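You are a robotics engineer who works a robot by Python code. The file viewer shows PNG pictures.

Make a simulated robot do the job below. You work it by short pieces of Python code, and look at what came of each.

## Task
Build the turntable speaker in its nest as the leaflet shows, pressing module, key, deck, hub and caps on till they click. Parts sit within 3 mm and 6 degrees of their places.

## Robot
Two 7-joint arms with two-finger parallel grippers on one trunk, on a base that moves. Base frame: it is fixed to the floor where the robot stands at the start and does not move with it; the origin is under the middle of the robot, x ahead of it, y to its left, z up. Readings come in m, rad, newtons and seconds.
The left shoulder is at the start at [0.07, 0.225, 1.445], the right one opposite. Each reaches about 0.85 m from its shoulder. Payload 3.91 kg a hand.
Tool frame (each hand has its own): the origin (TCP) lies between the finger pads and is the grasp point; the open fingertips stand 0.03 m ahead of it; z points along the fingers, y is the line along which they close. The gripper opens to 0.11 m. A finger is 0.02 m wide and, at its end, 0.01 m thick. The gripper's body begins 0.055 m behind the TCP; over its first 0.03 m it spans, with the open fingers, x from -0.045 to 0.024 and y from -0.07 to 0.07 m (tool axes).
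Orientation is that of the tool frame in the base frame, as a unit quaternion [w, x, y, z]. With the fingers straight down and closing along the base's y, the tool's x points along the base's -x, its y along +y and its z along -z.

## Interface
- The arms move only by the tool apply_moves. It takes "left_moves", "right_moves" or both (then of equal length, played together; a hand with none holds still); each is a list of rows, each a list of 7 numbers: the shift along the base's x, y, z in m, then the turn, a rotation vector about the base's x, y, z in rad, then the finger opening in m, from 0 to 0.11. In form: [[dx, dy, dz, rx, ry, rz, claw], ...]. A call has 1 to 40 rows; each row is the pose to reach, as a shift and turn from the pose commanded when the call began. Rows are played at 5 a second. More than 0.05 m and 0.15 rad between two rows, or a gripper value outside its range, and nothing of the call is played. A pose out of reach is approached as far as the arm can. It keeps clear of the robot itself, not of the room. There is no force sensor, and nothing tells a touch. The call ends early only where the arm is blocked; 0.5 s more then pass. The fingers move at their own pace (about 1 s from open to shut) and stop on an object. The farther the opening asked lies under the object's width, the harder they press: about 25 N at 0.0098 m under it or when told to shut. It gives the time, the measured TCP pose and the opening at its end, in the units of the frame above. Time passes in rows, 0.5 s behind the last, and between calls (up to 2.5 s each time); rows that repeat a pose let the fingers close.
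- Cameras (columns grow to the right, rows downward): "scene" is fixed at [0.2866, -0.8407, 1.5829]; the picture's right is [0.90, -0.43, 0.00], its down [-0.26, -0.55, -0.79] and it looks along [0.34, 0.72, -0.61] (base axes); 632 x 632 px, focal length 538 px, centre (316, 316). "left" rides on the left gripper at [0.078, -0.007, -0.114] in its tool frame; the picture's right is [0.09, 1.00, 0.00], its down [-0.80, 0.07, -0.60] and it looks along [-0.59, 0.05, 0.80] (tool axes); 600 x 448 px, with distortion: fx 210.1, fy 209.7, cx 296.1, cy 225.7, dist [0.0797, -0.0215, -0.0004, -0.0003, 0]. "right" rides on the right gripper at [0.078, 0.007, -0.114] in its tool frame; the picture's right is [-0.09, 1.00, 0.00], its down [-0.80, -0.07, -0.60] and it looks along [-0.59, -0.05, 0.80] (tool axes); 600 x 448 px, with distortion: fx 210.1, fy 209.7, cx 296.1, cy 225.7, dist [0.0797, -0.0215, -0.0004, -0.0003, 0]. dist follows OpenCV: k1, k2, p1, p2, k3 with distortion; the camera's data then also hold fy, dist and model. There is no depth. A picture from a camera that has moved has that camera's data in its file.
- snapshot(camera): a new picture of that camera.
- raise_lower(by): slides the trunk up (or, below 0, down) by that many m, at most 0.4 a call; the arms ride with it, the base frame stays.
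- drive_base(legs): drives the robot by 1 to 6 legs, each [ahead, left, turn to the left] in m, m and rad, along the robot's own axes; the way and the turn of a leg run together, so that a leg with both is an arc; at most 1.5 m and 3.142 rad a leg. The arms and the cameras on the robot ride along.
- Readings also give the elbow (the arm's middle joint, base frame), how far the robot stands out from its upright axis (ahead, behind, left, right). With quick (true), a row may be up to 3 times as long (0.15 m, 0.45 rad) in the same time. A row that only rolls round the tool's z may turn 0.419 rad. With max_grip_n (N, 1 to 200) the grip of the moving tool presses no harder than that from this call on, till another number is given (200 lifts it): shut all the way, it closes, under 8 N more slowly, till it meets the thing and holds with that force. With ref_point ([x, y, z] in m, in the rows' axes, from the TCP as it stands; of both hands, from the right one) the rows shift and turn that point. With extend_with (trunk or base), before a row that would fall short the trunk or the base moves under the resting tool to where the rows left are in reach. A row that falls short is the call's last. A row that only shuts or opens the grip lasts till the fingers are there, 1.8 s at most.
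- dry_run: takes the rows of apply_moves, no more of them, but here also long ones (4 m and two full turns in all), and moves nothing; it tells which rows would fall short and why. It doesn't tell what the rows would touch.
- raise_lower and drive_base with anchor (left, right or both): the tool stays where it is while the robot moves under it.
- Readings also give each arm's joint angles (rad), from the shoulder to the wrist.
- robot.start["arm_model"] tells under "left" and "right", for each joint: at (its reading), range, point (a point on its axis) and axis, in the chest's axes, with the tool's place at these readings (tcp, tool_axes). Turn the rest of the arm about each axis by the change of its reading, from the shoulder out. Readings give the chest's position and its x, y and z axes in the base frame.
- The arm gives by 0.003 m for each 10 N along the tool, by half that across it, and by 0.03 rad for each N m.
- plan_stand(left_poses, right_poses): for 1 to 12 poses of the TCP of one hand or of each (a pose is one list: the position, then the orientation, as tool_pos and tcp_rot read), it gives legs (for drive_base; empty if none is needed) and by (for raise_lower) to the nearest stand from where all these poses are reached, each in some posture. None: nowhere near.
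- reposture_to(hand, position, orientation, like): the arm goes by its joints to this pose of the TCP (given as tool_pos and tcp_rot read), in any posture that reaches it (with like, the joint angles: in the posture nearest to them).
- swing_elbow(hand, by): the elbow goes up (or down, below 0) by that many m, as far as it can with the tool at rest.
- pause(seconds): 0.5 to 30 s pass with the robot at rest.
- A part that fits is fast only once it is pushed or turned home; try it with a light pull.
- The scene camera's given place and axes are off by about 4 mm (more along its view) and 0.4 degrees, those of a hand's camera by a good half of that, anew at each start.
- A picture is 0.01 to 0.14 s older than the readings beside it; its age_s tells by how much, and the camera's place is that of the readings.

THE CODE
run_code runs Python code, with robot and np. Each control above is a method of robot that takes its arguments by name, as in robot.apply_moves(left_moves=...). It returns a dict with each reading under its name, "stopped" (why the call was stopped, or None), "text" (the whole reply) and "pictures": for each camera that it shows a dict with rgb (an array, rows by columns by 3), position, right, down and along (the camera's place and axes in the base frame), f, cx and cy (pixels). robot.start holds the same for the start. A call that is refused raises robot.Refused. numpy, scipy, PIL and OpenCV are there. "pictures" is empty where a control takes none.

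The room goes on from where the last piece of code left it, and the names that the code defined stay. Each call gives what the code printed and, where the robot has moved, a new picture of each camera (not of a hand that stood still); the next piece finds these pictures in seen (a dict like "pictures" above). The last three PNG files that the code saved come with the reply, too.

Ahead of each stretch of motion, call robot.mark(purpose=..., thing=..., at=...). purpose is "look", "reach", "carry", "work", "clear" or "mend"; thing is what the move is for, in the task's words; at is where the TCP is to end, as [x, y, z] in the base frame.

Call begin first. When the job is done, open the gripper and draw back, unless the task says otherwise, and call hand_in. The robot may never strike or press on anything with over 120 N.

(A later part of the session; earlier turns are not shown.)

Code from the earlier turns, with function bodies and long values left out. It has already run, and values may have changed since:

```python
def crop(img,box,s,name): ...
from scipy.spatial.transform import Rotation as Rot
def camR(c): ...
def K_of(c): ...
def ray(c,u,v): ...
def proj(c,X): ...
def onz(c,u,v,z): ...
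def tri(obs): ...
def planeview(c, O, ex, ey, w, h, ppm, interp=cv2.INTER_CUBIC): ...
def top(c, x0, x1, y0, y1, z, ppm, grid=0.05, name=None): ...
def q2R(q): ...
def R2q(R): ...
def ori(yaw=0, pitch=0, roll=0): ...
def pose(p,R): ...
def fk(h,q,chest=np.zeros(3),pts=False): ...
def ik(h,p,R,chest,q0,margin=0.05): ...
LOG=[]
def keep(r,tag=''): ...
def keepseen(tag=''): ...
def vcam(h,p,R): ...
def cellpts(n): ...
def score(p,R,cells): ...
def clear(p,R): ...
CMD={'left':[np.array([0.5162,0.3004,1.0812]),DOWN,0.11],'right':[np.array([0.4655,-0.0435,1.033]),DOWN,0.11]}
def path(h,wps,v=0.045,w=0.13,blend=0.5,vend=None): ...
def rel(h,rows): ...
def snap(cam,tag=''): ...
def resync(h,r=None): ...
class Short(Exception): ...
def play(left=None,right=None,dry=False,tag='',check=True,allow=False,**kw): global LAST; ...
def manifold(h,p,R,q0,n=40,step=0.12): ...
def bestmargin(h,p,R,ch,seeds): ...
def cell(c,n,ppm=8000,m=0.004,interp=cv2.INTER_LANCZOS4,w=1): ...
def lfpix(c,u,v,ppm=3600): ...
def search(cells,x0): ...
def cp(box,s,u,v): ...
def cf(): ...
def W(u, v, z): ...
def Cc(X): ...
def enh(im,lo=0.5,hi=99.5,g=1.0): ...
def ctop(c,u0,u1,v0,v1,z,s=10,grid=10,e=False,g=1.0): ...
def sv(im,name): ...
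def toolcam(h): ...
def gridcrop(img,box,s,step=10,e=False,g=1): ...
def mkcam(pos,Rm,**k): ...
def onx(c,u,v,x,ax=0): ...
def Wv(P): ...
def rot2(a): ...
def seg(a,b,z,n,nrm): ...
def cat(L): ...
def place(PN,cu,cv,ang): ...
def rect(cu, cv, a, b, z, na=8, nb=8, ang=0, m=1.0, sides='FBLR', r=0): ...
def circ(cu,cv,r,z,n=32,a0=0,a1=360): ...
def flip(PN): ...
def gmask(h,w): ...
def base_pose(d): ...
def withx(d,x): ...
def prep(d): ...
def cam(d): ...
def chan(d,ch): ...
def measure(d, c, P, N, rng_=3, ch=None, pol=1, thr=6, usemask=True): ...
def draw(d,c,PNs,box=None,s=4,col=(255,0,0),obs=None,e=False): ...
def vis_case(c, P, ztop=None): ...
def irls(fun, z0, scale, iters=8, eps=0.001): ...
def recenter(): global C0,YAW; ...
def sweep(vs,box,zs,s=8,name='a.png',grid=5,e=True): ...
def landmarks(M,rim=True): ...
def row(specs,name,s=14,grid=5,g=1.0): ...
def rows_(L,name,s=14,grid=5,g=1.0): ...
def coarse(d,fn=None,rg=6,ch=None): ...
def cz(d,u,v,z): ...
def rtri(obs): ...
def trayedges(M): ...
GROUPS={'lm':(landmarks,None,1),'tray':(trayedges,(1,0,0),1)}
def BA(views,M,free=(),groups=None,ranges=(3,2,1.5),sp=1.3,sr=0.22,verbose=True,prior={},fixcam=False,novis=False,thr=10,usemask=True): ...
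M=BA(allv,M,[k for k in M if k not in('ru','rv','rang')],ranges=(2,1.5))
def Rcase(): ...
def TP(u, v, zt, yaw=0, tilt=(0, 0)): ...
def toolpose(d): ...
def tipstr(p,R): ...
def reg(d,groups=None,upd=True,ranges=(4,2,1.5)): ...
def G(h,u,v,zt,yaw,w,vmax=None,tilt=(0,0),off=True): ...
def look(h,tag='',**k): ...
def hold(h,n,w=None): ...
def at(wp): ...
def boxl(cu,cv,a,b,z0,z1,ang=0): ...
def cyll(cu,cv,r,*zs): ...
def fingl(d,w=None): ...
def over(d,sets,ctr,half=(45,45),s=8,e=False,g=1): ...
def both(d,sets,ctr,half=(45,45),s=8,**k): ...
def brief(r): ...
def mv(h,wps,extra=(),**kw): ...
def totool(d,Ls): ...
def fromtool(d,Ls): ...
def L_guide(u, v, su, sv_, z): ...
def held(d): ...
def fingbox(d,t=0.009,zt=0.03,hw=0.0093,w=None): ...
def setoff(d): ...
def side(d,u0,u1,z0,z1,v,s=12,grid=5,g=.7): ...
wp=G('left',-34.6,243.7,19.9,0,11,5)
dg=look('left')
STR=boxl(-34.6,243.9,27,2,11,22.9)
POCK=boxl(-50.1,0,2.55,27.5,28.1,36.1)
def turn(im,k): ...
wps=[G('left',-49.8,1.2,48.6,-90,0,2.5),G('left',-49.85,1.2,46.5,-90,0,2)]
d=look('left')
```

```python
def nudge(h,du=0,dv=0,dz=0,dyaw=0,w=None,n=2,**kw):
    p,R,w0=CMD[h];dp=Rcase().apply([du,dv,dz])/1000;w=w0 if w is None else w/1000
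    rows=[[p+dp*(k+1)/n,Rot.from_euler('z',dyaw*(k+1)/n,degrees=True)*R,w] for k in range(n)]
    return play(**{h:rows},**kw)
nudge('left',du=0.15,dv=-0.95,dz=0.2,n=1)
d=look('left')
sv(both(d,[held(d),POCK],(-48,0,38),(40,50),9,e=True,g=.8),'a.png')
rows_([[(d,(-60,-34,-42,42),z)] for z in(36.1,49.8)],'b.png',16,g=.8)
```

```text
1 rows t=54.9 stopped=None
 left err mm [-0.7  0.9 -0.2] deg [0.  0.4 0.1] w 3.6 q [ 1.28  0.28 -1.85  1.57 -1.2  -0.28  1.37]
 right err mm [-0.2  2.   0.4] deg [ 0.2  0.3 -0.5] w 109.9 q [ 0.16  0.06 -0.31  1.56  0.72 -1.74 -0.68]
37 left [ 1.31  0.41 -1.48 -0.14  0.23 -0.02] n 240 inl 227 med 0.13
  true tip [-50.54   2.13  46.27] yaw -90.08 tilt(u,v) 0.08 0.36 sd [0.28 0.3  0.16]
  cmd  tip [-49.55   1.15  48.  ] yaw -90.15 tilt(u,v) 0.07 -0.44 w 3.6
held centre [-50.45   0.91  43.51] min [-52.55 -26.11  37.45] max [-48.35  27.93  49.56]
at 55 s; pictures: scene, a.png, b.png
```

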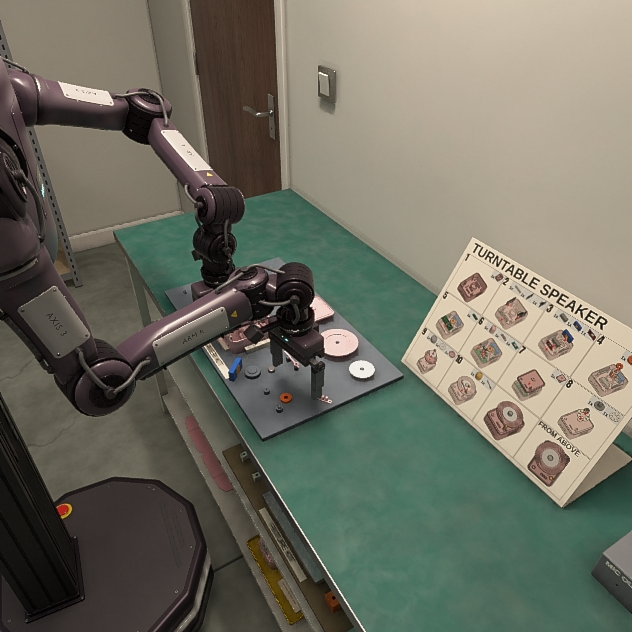

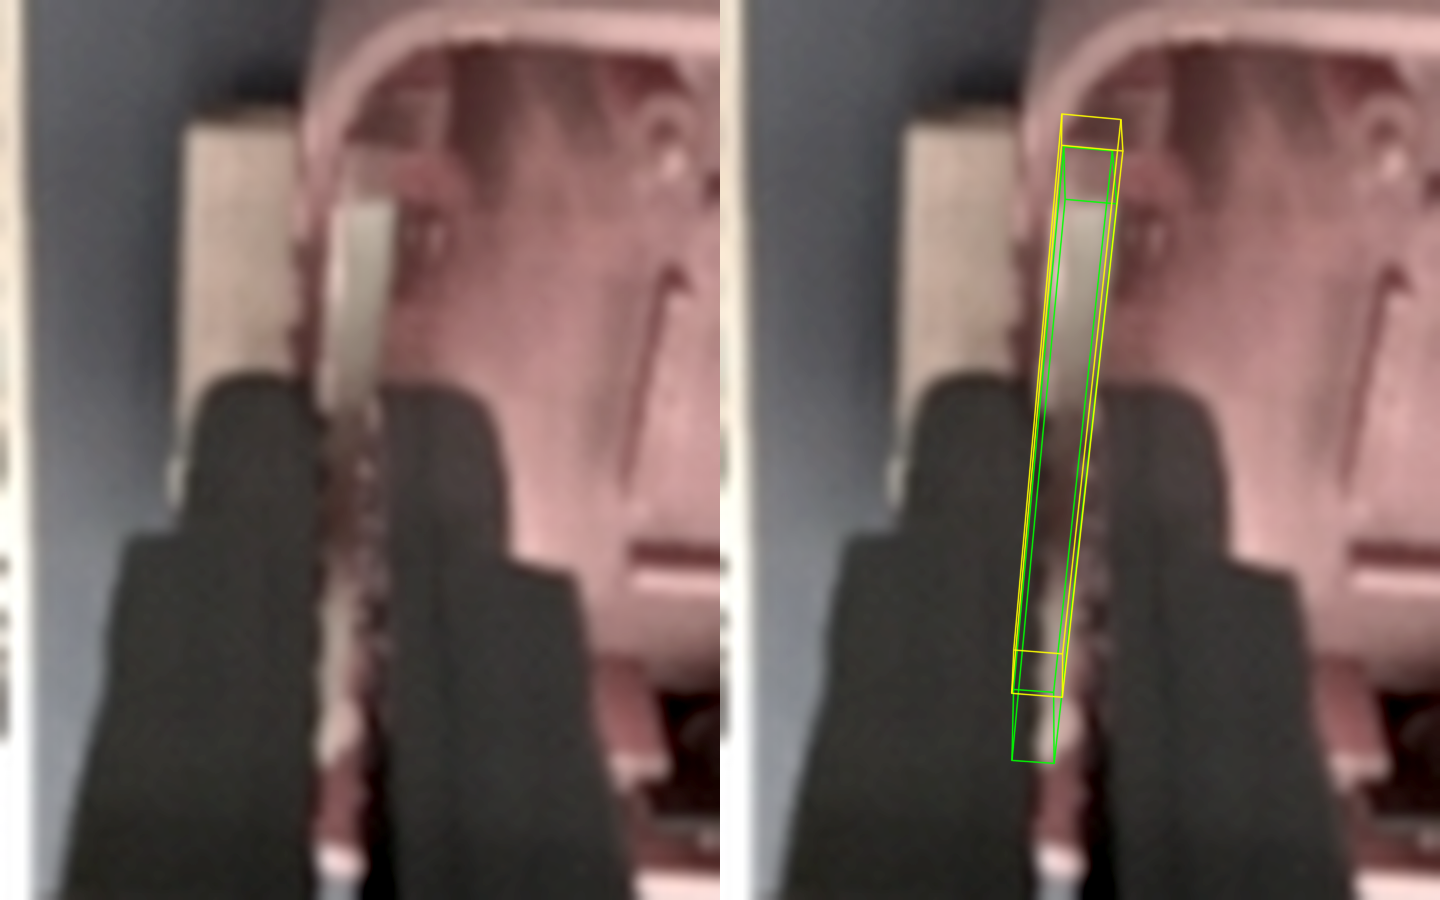

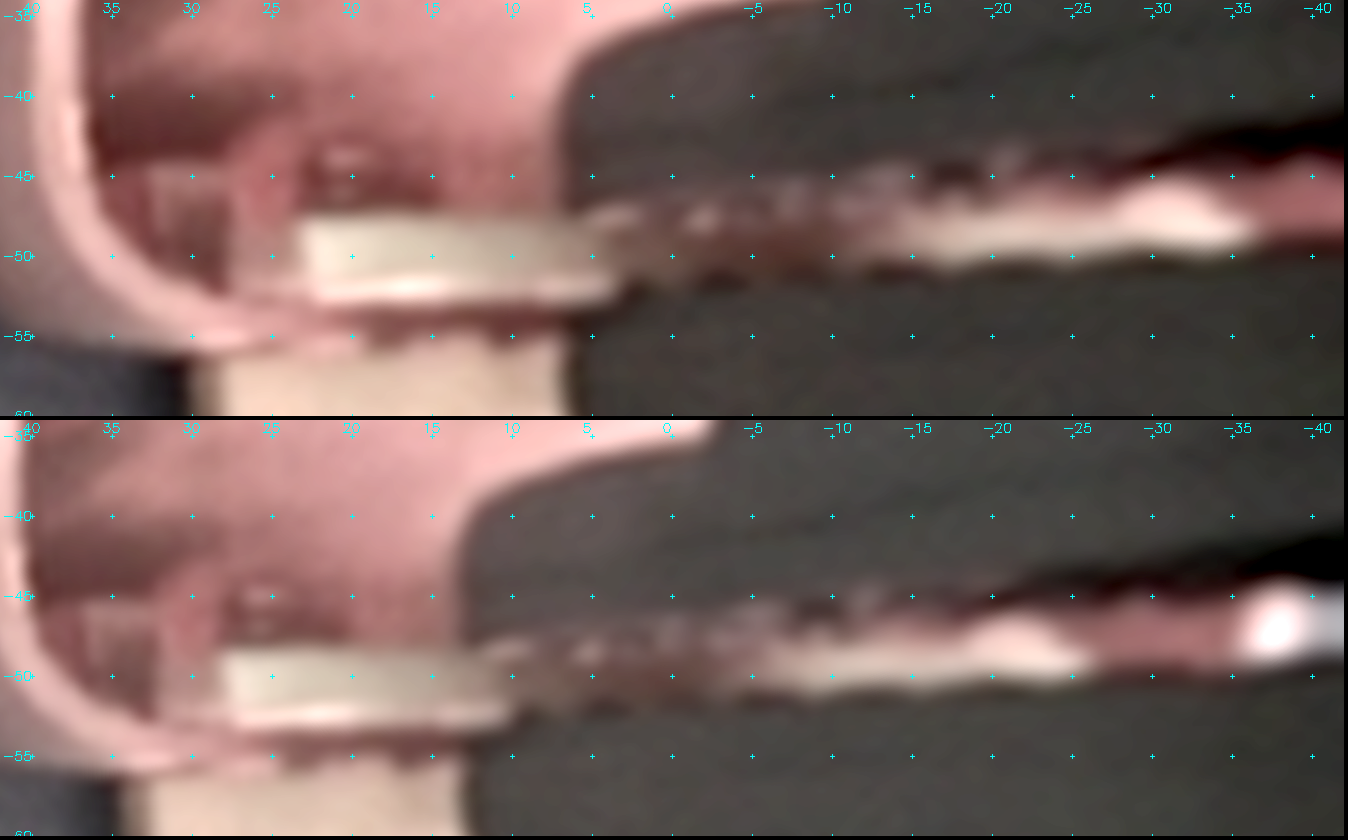

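```python
d=look('left');held(d)
print(robot.snapshot(camera='left').get('clock'))
```

```text
38 left [ 1.33  0.43 -1.49 -0.14  0.23 -0.03] n 240 inl 224 med 0.13
  true tip [-50.54   2.15  46.27] yaw -90.09 tilt(u,v) 0.08 0.37 sd [0.27 0.3  0.16]
  cmd  tip [-49.55   1.15  48.  ] yaw -90.15 tilt(u,v) 0.07 -0.44 w 3.6
held centre [-50.44   0.92  43.51] min [-52.55 -26.1   37.45] max [-48.34  27.94  49.56]
None
at 55 s; pictures: none, as the robot has not moved
```

```python
r=robot.pause(seconds=0.6);LAST=r;print(brief(r))
d=look('left');_=held(d)
```

```text
t=55.5 stopped=None
 left err mm [-0.8  0.9 -0.2] deg [0.  0.4 0.1] w 3.6 q [ 1.28  0.28 -1.85  1.57 -1.2  -0.28  1.37]
 right err mm [-0.3  2.   0.4] deg [ 0.2  0.3 -0.5] w 109.9 q [ 0.16  0.06 -0.31  1.56  0.72 -1.74 -0.68]
39 left [ 1.33  0.39 -1.32 -0.13  0.24 -0.02] n 239 inl 224 med 0.13
  true tip [-50.57   2.16  46.31] yaw -90.08 tilt(u,v) 0.10 0.38 sd [0.27 0.3  0.16]
  cmd  tip [-49.55   1.15  48.  ] yaw -90.15 tilt(u,v) 0.07 -0.44 w 3.6
held centre [-50.48   0.94  43.55] min [-52.58 -26.09  37.48] max [-48.37  27.96  49.62]
at 56 s; pictures: scene
```

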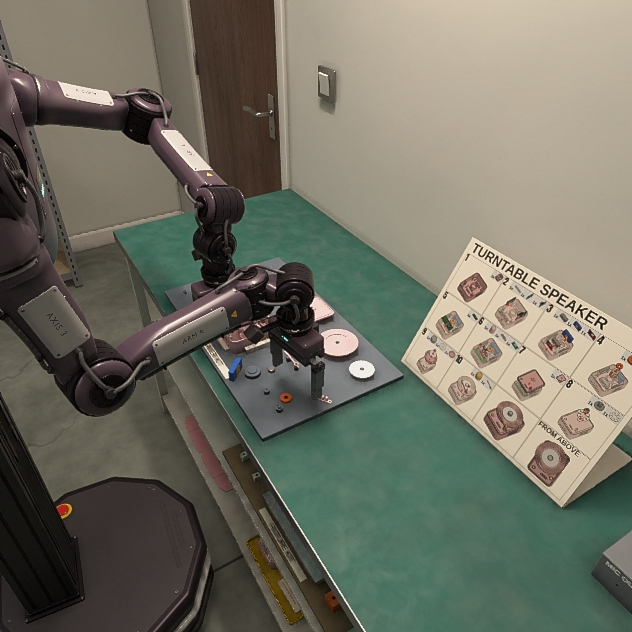

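```python
nudge('left',du=0.0,dv=-1.05,dz=0.0,n=1)
d=look('left');_=held(d)
```

```text
1 rows t=56.2 stopped=None
 left err mm [-0.8 -0.1 -0.1] deg [-0.   0.2  0.1] w 3.6 q [ 1.27  0.28 -1.85  1.57 -1.2  -0.29  1.37]
 right err mm [-0.5  2.   0.4] deg [ 0.2  0.3 -0.5] w 109.9 q [ 0.16  0.06 -0.31  1.56  0.72 -1.74 -0.68]
40 left [ 1.28  0.49 -0.2  -0.16  0.28  0.15] n 241 inl 212 med 0.13
  true tip [-50.68   0.32  46.47] yaw -90.14 tilt(u,v) -0.06 0.11 sd [0.28 0.3  0.17]
  cmd  tip [-49.55   0.1   48.  ] yaw -90.15 tilt(u,v) 0.07 -0.44 w 3.6
held centre [-50.57  -0.91  43.71] min [-52.67 -27.92  37.73] max [-48.47  26.1   49.69]
at 56 s; pictures: scene
```

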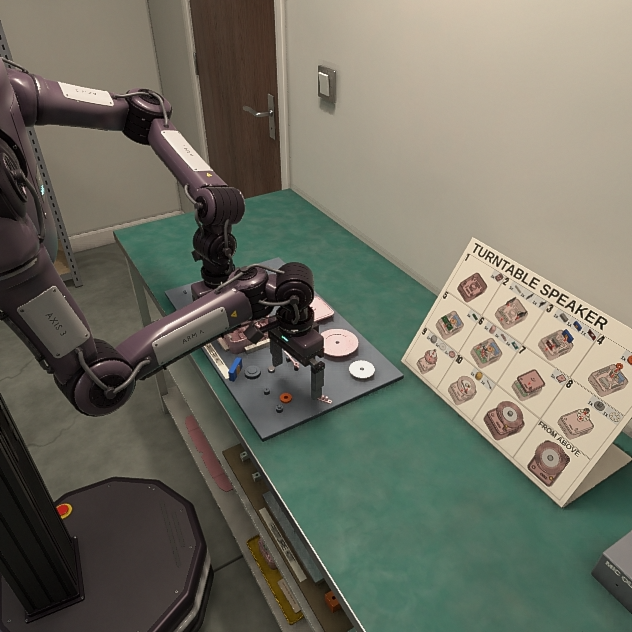

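```python
nudge('left',du=0.2,dv=1.0,dz=0.0,n=1)
d=look('left')
sv(both(d,[held(d),POCK],(-48,0,38),(40,50),9,e=True,g=.8),'a.png')
rows_([[(d,(-60,-34,-42,42),z)] for z in(36.1,49.8)],'b.png',16,g=.8)
```

```text
1 rows t=56.7 stopped=None
 left err mm [-0.8 -0.8  0. ] deg [-0.1  0.3  0.1] w 3.6 q [ 1.28  0.28 -1.85  1.57 -1.2  -0.29  1.37]
 right err mm [-0.2  2.   0.4] deg [ 0.2  0.3 -0.5] w 109.9 q [ 0.16  0.06 -0.31  1.56  0.72 -1.74 -0.68]
41 left [ 0.07  1.   -1.29 -0.19  0.34  0.1 ] n 240 inl 222 med 0.13
  true tip [-50.11   1.52  46.65] yaw -90.09 tilt(u,v) -0.04 0.15 sd [0.26 0.3  0.17]
  cmd  tip [-49.35   1.1   48.  ] yaw -90.15 tilt(u,v) 0.07 -0.44 w 3.6
held centre [-50.01   0.29  43.89] min [-52.09 -26.72  37.9 ] max [-47.92  27.3   49.89]
at 57 s; pictures: scene, a.png, b.png
```

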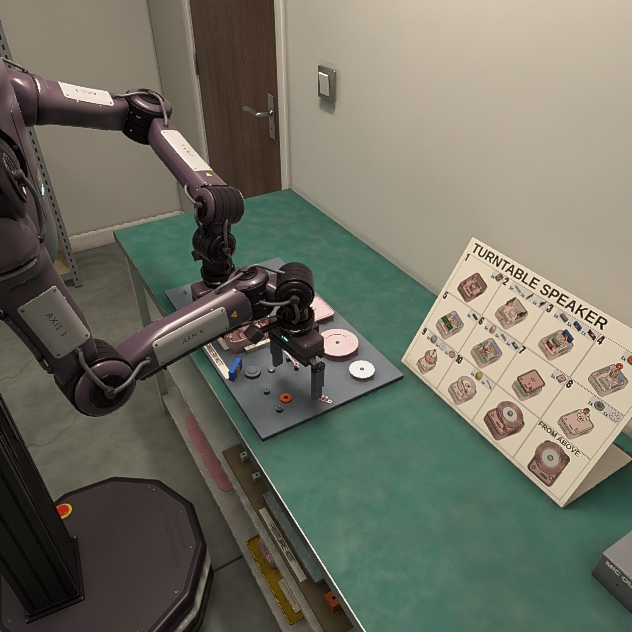

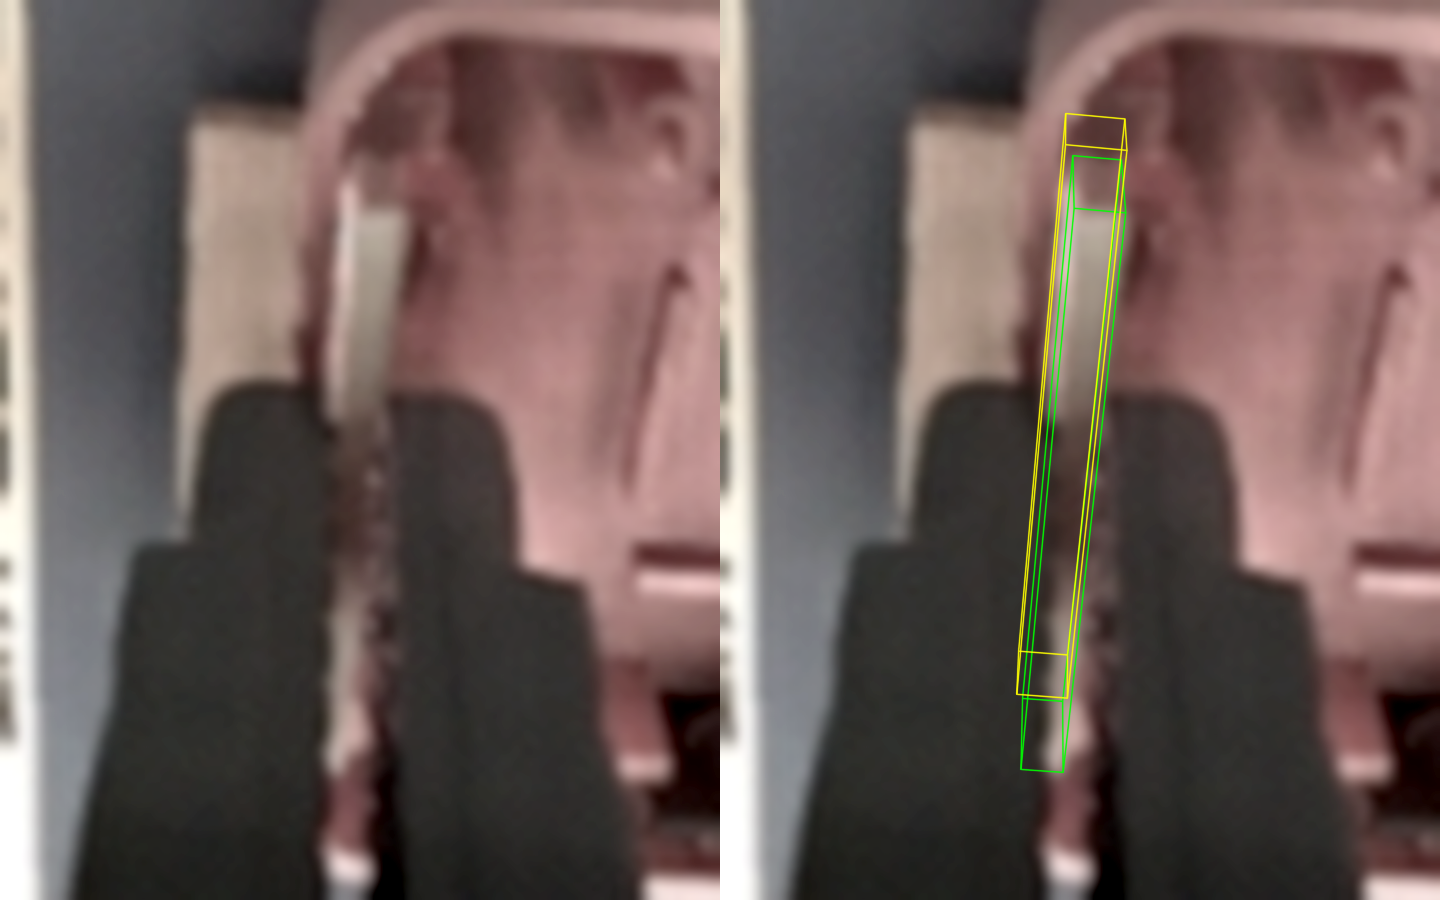

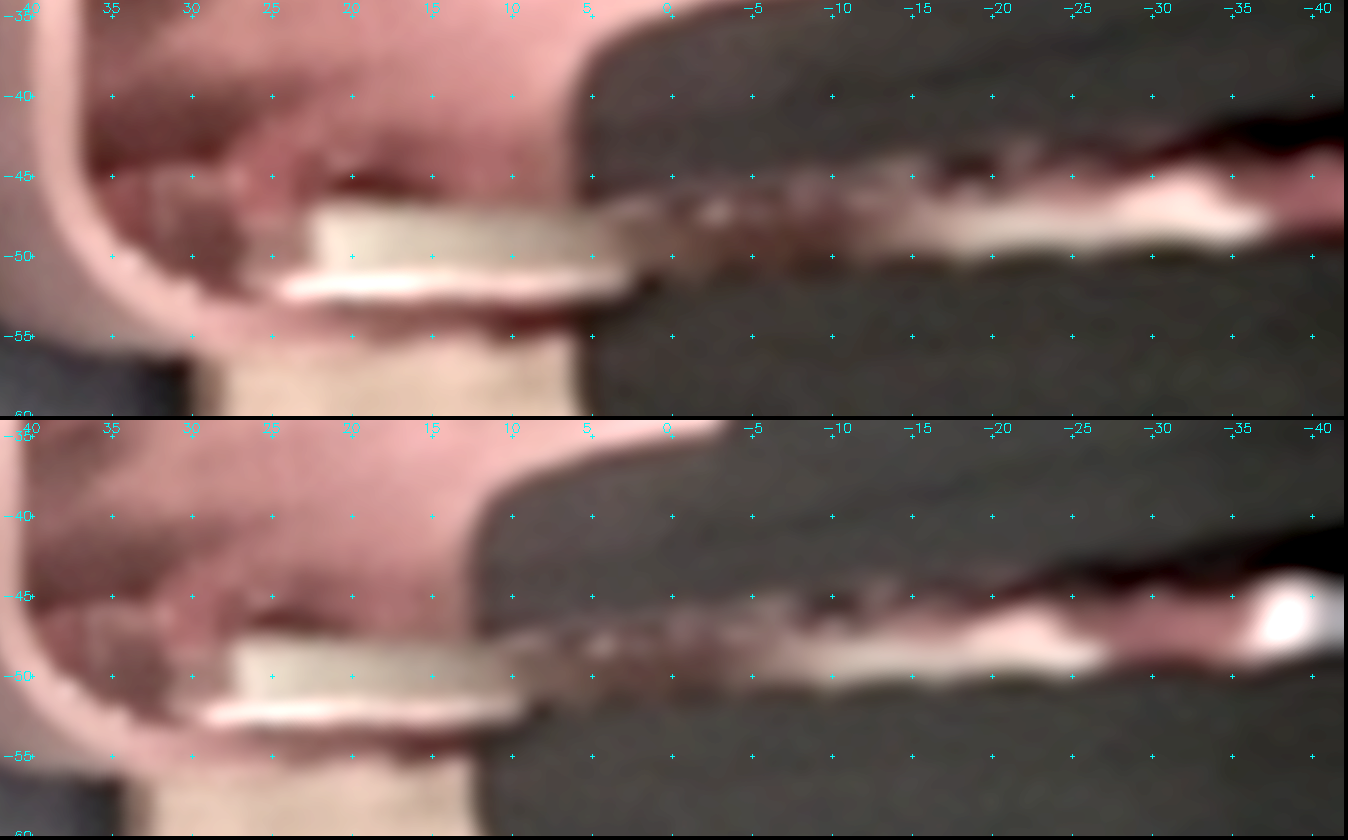

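```python
robot.mark(purpose="clear",thing="light strip",at=at(CMD['left']))
play(left=hold('left',1,9))
d=look('left',upd=False)
sv(both(d,[boxl(-50.2,0,2,27,14.3,26.3),POCK],(-48,0,30),(40,50),9,e=True,g=.6),'a.png')
```

```text
1 rows t=57.5 stopped=None
 left err mm [-0.8 -1.1 -0.1] deg [-0.1  0.3  0.1] w 8.2 q [ 1.27  0.28 -1.85  1.57 -1.2  -0.29  1.37]
 right err mm [-0.4  1.9  0.4] deg [ 0.2  0.3 -0.5] w 109.9 q [ 0.16  0.06 -0.31  1.56  0.72 -1.74 -0.68]
42 left [ 0.16  1.   -1.3  -0.19  0.35  0.1 ] n 230 inl 209 med 0.13
  true tip [-50.17   1.21  46.54] yaw -90.09 tilt(u,v) -0.05 0.20 sd [0.27 0.31 0.17]
  cmd  tip [-49.35   1.1   48.  ] yaw -90.15 tilt(u,v) 0.07 -0.44 w 8.2
at 58 s; pictures: scene, left, a.png
```

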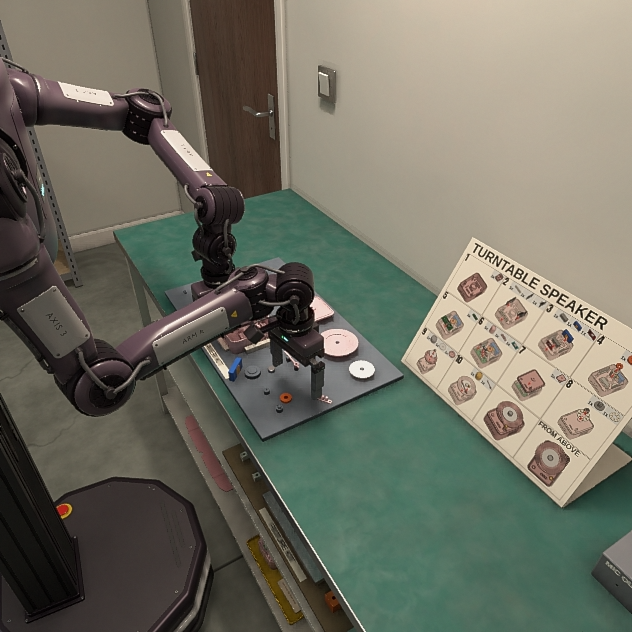

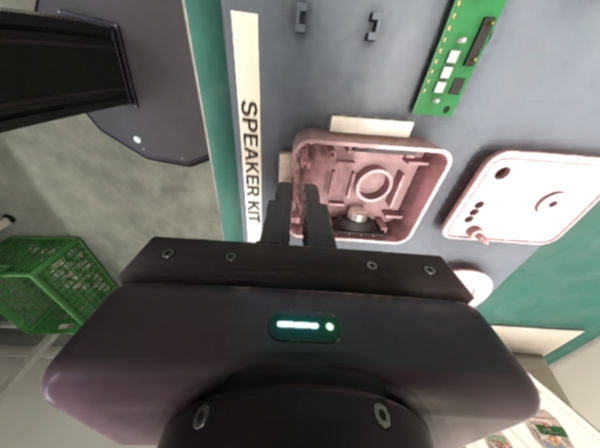

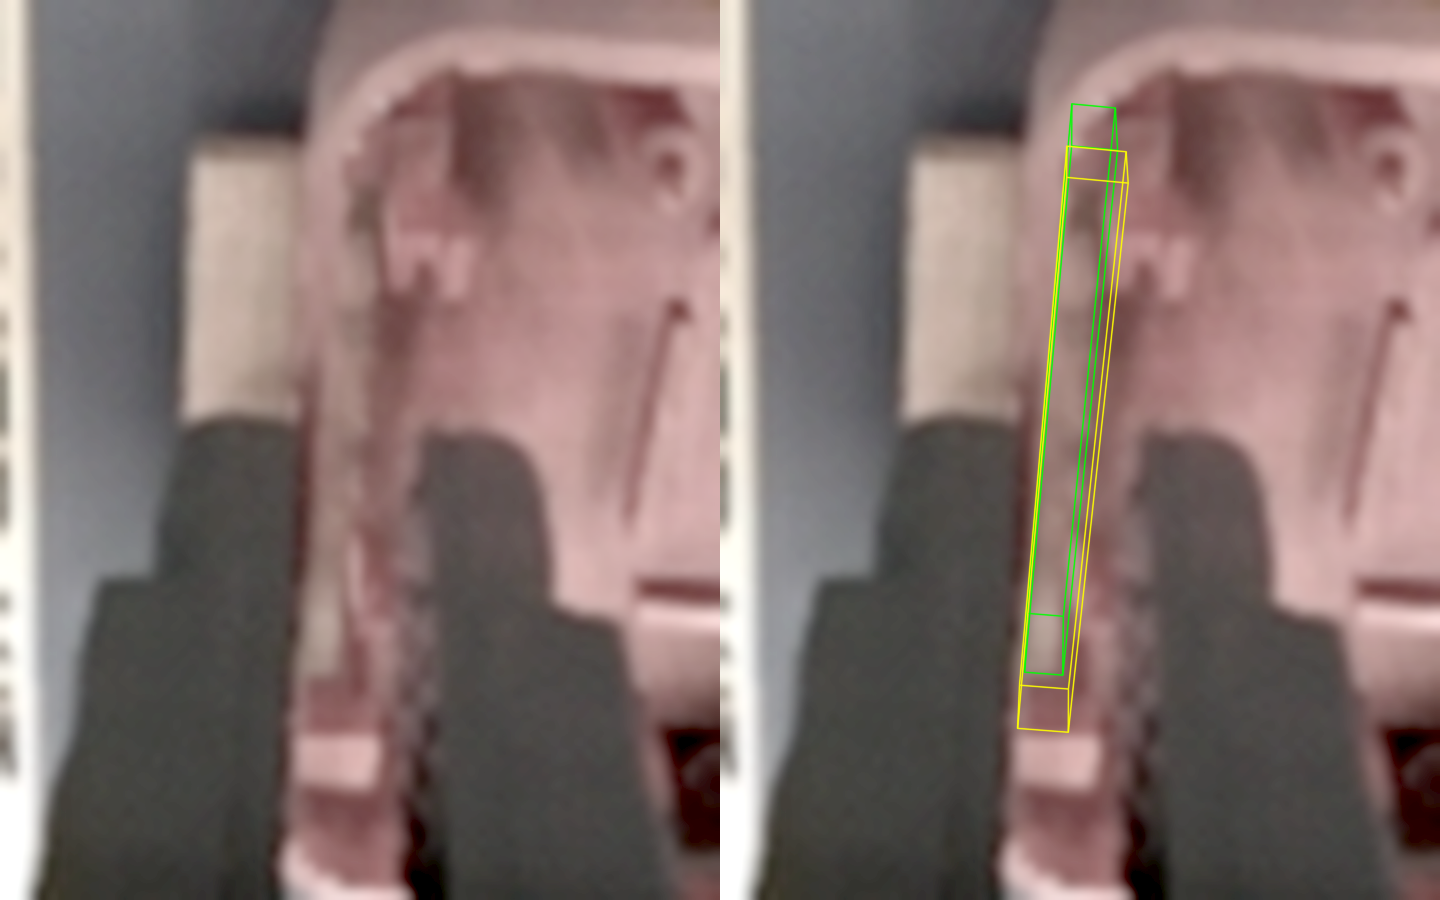

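```python
_path=path
def path(h,wps,**k):
    rows=_path(h,wps,**k);last=rows[-1]
    while len(rows)>1 and np.linalg.norm(rows[-2][0]-last[0])<0.0015 and (rows[-2][1]*last[1].inv()).magnitude()<0.02:
        prev=rows[-3] if len(rows)>2 else CMD[h]
        if (prev[1]*last[1].inv()).magnitude()>0.148: break
        rows.pop(-2)
    return rows
def casefit(ds,verbose=True):
    global M
    m=BA(ds,M,['ru','rv','rang'],ranges=(1.5,1.5),verbose=False);print('case at %.2f %.2f %.2f deg'%(m['ru'],m['rv'],m['rang']));return m
for ii in([18],[27],[34],[36],[41],[42],[35]): casefit([LOG[i] for i in ii])
wps=[G('left',-50,1.2,60,-90,12,15),G('left',-44,60,64,-90,30,35),G('left',-35,185,56,-90,47,35),G('left',-35,202.2,47,-90,47,20),G('left',-35,202.2,36,-90,47,10)]
robot.mark(purpose="reach",thing="red port board",at=at(wps[-1]))
mv('left',wps,blend=0.4)
d=look('left')
RED=boxl(-35,198.2,17.75,1.15,11,31.3)
sv(both(d,[RED,fingl(d)],(-35,198,25),(45,40),8,e=True,g=.8),'a.png')
rows_([[(x,(-58,-12,186,208),31.3) for x in(d,LOG[8],LOG[25],LOG[32])]],'b.png',16,g=.8)
```

```text
case at 0.05 0.12 -0.00 deg
case at -0.33 0.06 0.09 deg
case at 0.17 -0.29 0.07 deg
case at 0.03 -0.20 0.01 deg
case at -0.31 -0.30 0.06 deg
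case at -0.32 -0.31 0.11 deg
case at -0.02 -0.24 -0.21 deg
10 rows t=60.2 stopped=None
 left err mm [-2.5 -0.7  1.3] deg [ 0.4  0.2 -0. ] w 47.1 q [ 1.31  0.87 -1.95  1.8  -1.04 -0.3   0.98]
 right err mm [0.9 1.3 0.5] deg [ 0.1  0.2 -0.5] w 109.9 q [ 0.16  0.06 -0.31  1.56  0.72 -1.74 -0.68]
43 left [ 0.52  0.2   0.33 -0.02 -0.11 -0.03] n 49 inl 44 med 0.08
  true tip [-35.66 201.84  39.92] yaw -90.19 tilt(u,v) 0.49 -0.44 sd [0.73 0.57 0.72]
  cmd  tip [-34.23 201.78  37.35] yaw -90.06 tilt(u,v) 0.11 -0.60 w 47.1
at 60 s; pictures: scene, left, a.png, b.png
```

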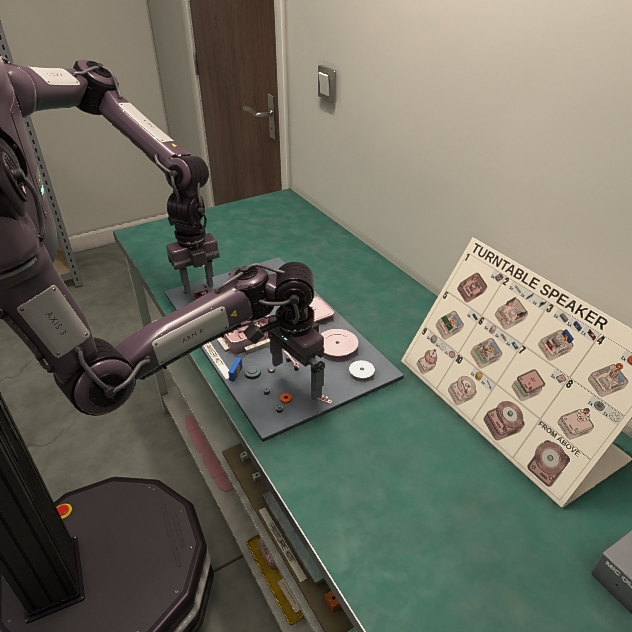

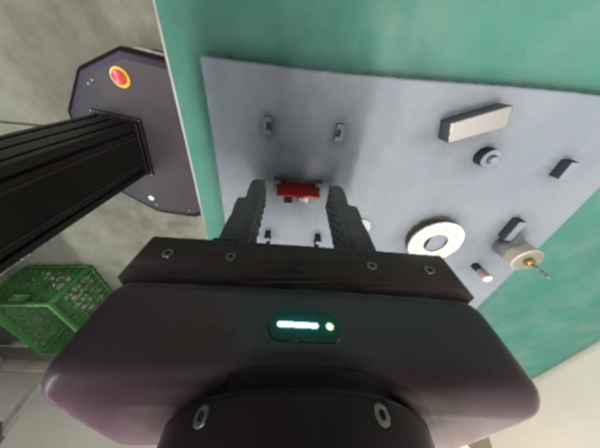

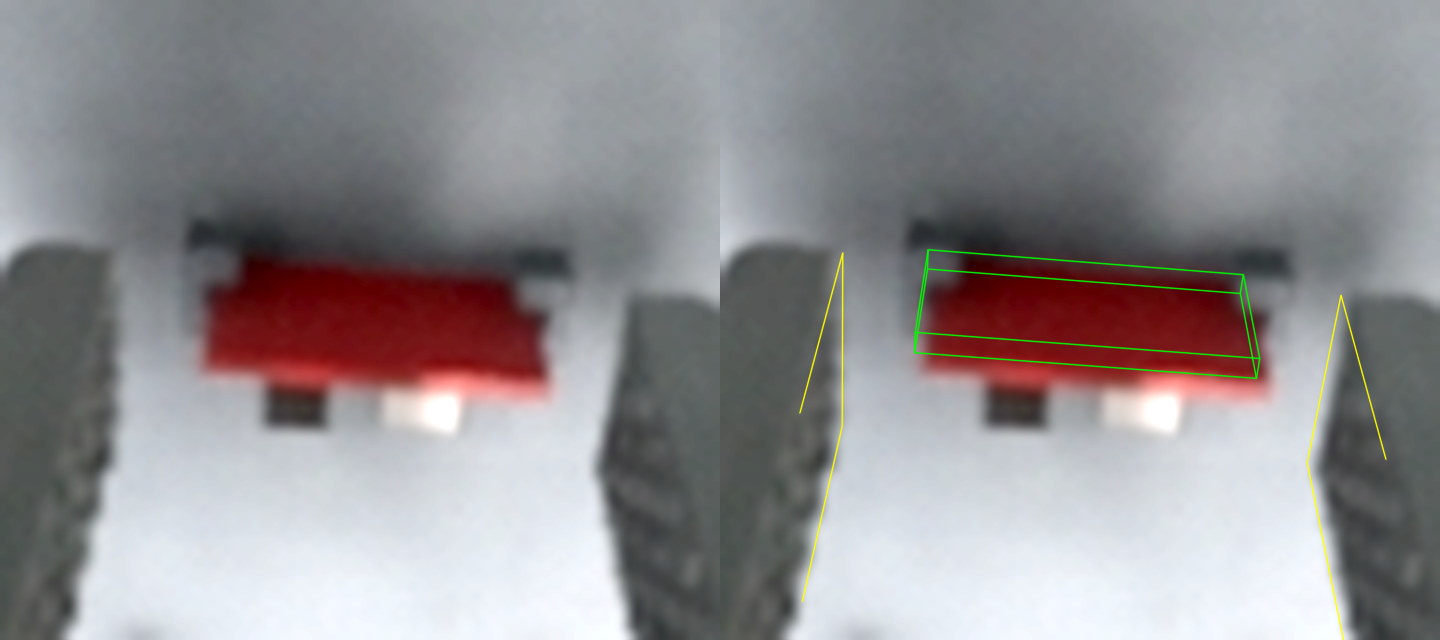

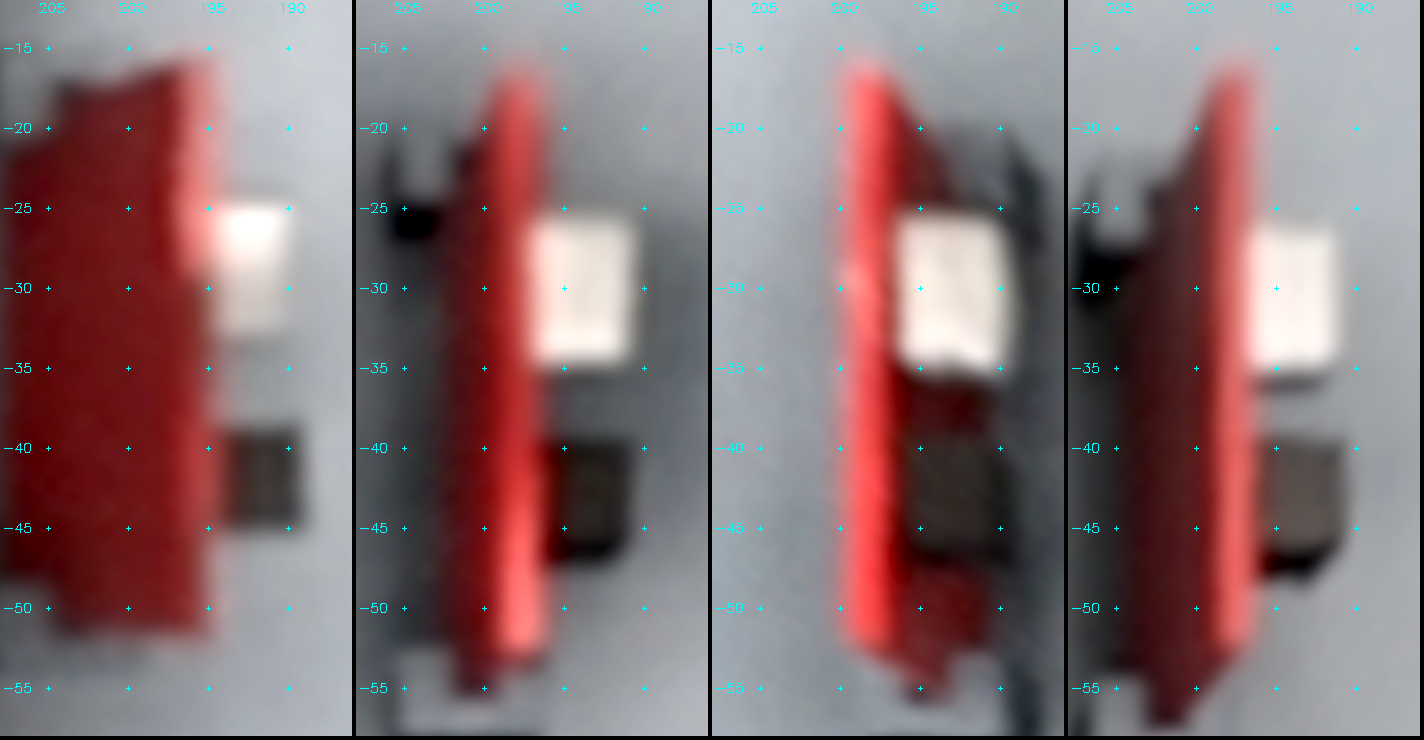

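```python
sv(np.hstack([ctop(cam(LOG[i]),10,225,70,285,20,3.5,20) for i in(43,18)]),'a.png')
sv(np.hstack([ctop(cam(LOG[i]),10,225,70,285,20,3.5,20) for i in(5,14)]),'b.png')
sv(np.hstack([ctop(cam(LOG[i]),10,225,70,285,20,3.5,20) for i in(27,7)]),'c.png')
```

```text
at 60 s; pictures: a.png, b.png, c.png
```

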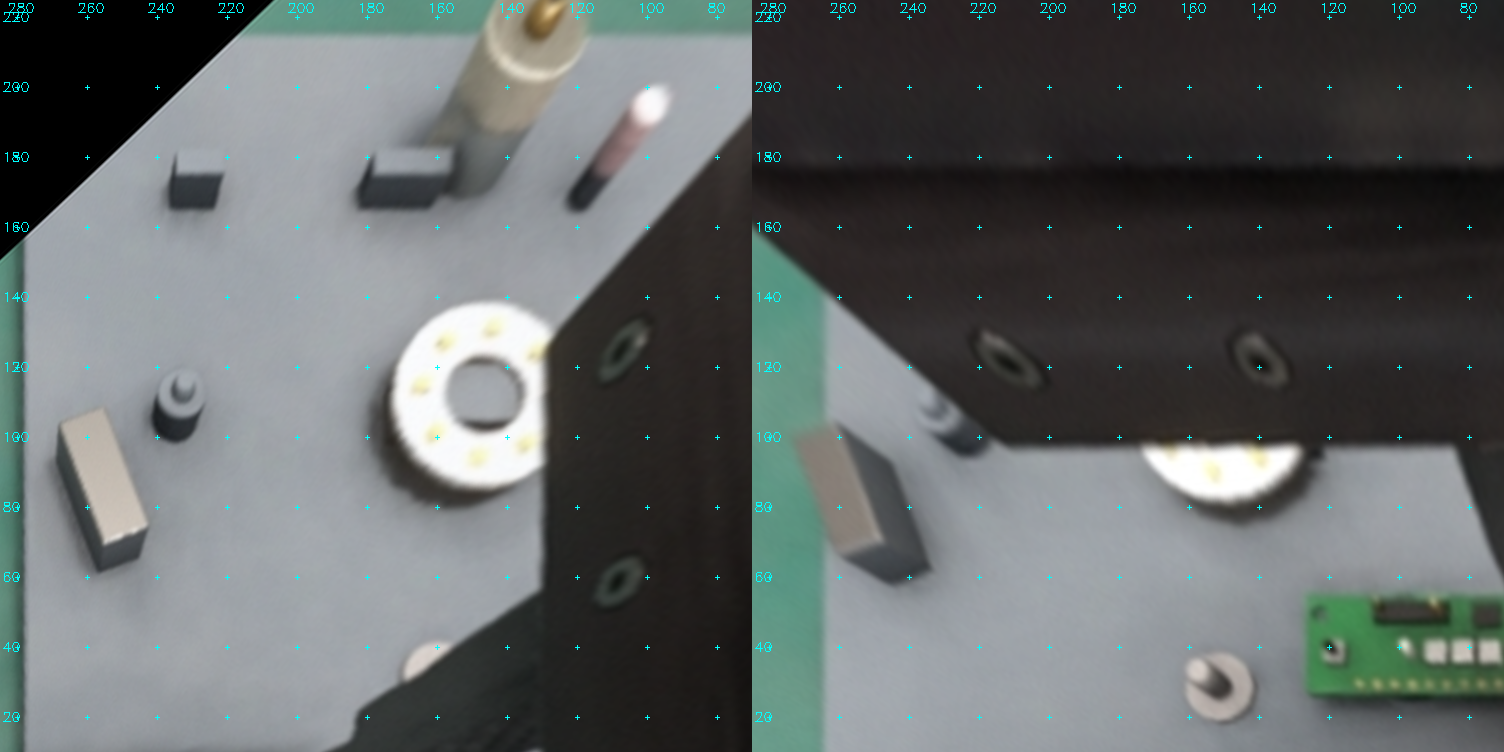

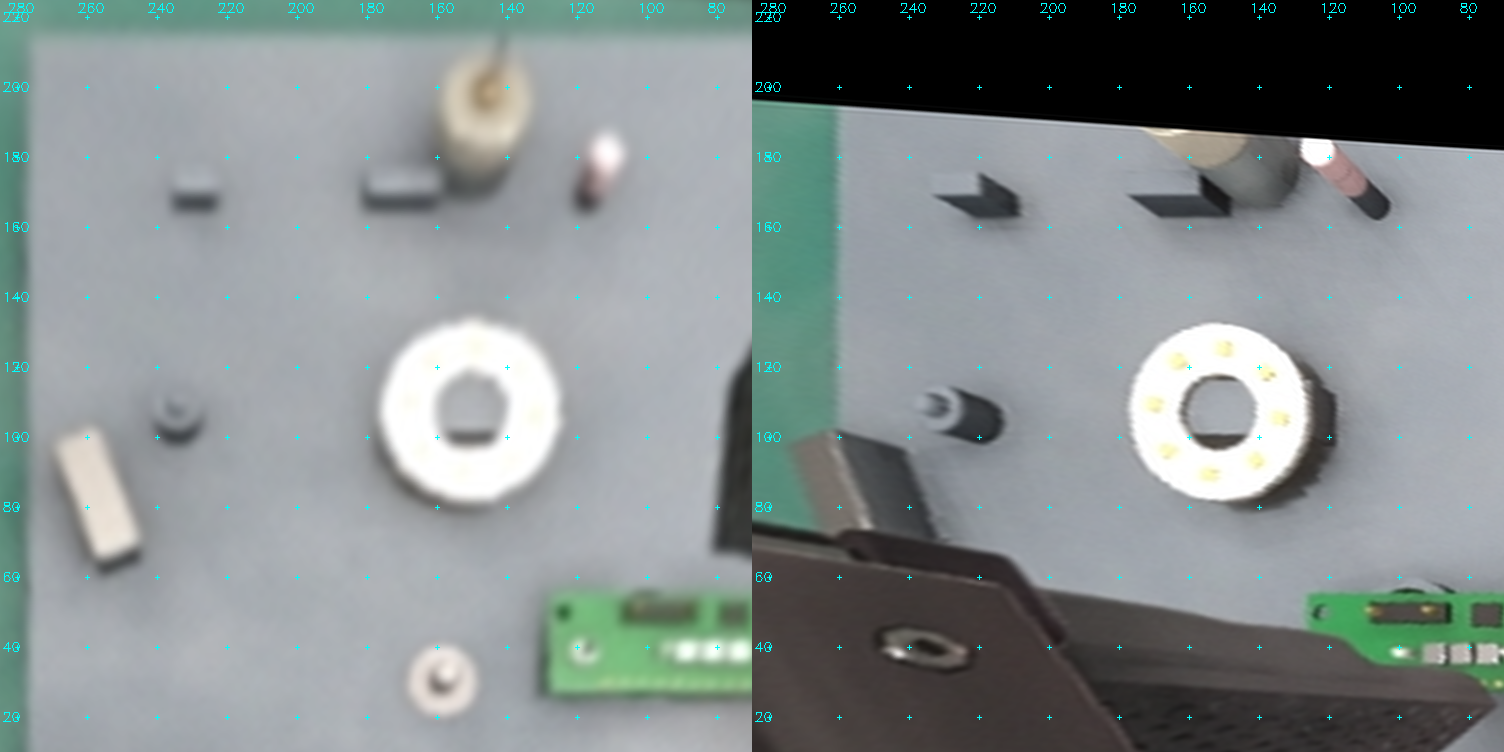

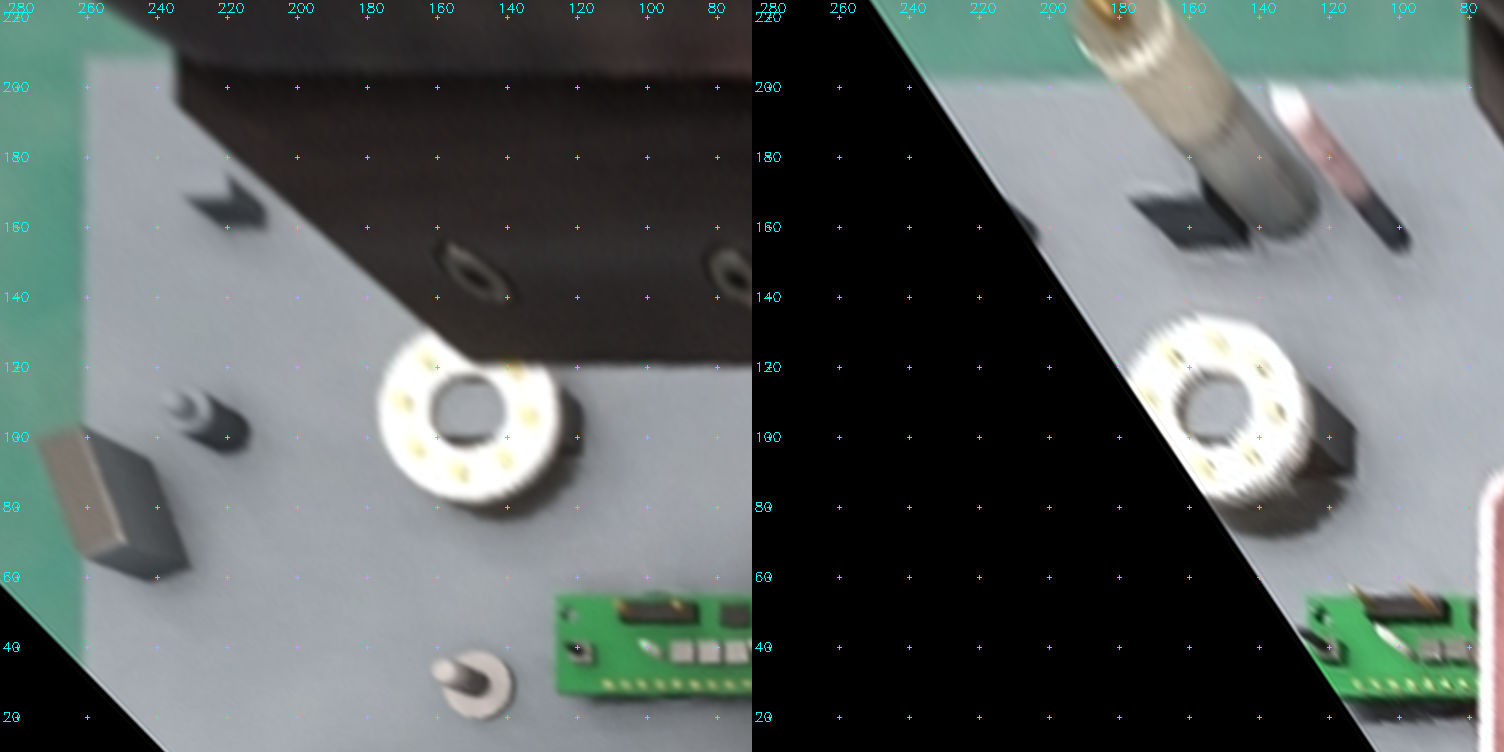

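```python
M.update(gu=107.,gv=151.3,gR=25.5,gr=10.6,gz=21.,pu=41.3,pv=89.7,pa=14.3,pb=37.,pz=19.8,pang=0.,
 ku=84.,kv=257.,ka=17.,kb=6.8,kz=22.5,kang=21.,
 du=152.,dv=3.,da=55.3,db=42.5,dz=22.,dang=0.,tu=153.,tv=-130.,tR=46.,tz=22.,wu=152.,wv=-228.,wR=27.,wz=19.,ou=-20.5,ov=-213.,oR=12.5,oz=16.)
GROUPS.update(ring=(lambda M:[circ(M['gu'],M['gv'],M['gR'],M['gz'],48),flip(circ(M['gu'],M['gv'],M['gr'],M['gz'],20))],None,1),
 pcb=(lambda M:[rect(M['pu'],M['pv'],M['pa'],M['pb'],M['pz'],8,20,M['pang'],m=1.5)],(-1,1,0),1),
 block=(lambda M:[rect(M['ku'],M['kv'],M['ka'],M['kb'],M['kz'],12,5,M['kang'],m=1.5)],(1.5,-.3,-.8),1),
 deck=(lambda M:[rect(M['du'],M['dv'],M['da'],M['db'],M['dz'],20,14,M['dang'],r=14)],(1,0,0),1),
 platter=(lambda M:[circ(M['tu'],M['tv'],M['tR'],M['tz'],60)],None,1),
 disc=(lambda M:[circ(M['wu'],M['wv'],M['wR'],M['wz'],40)],None,1),
 orange=(lambda M:[circ(M['ou'],M['ov'],M['oR'],M['oz'],24)],(1,0,-.5),1))
good=[LOG[i] for i in(0,2,4,5,7,8,14,15,16,17,18,25,27,34)]
sv(np.vstack([np.hstack([ctop(cam(LOG[i]),90,220,-265,60,22,2.3,20) for i in p]) for p in((0,5),(18,34),(15,27))]),'a.png')
for g,f in(('ring','gu gv gR gr gz'),('pcb','pu pv pa pb pz pang'),('block','ku kv ka kb kz kang'),('orange','ou ov oR oz')):
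    M=BA(good,M,f.split(),[g],ranges=(3,2,1.5),fixcam=True,verbose=False);print(g,{k:round(M[k],2) for k in f.split()})
```

```text
ring {'gu': np.float64(106.73), 'gv': np.float64(150.46), 'gR': np.float64(24.86), 'gr': np.float64(10.99), 'gz': np.float64(21.2)}
pcb {'pu': np.float64(41.56), 'pv': np.float64(92.62), 'pa': np.float64(14.23), 'pb': np.float64(34.66), 'pz': np.float64(18.74), 'pang': np.float64(0.17)}
block {'ku': np.float64(82.44), 'kv': np.float64(256.37), 'ka': np.float64(17.5), 'kb': np.float64(6.6), 'kz': np.float64(23.33), 'kang': np.float64(20.74)}
orange {'ou': np.float64(-20.17), 'ov': np.float64(-214.0), 'oR': np.float64(11.22), 'oz': np.float64(15.41)}
at 60 s; pictures: a.png
```

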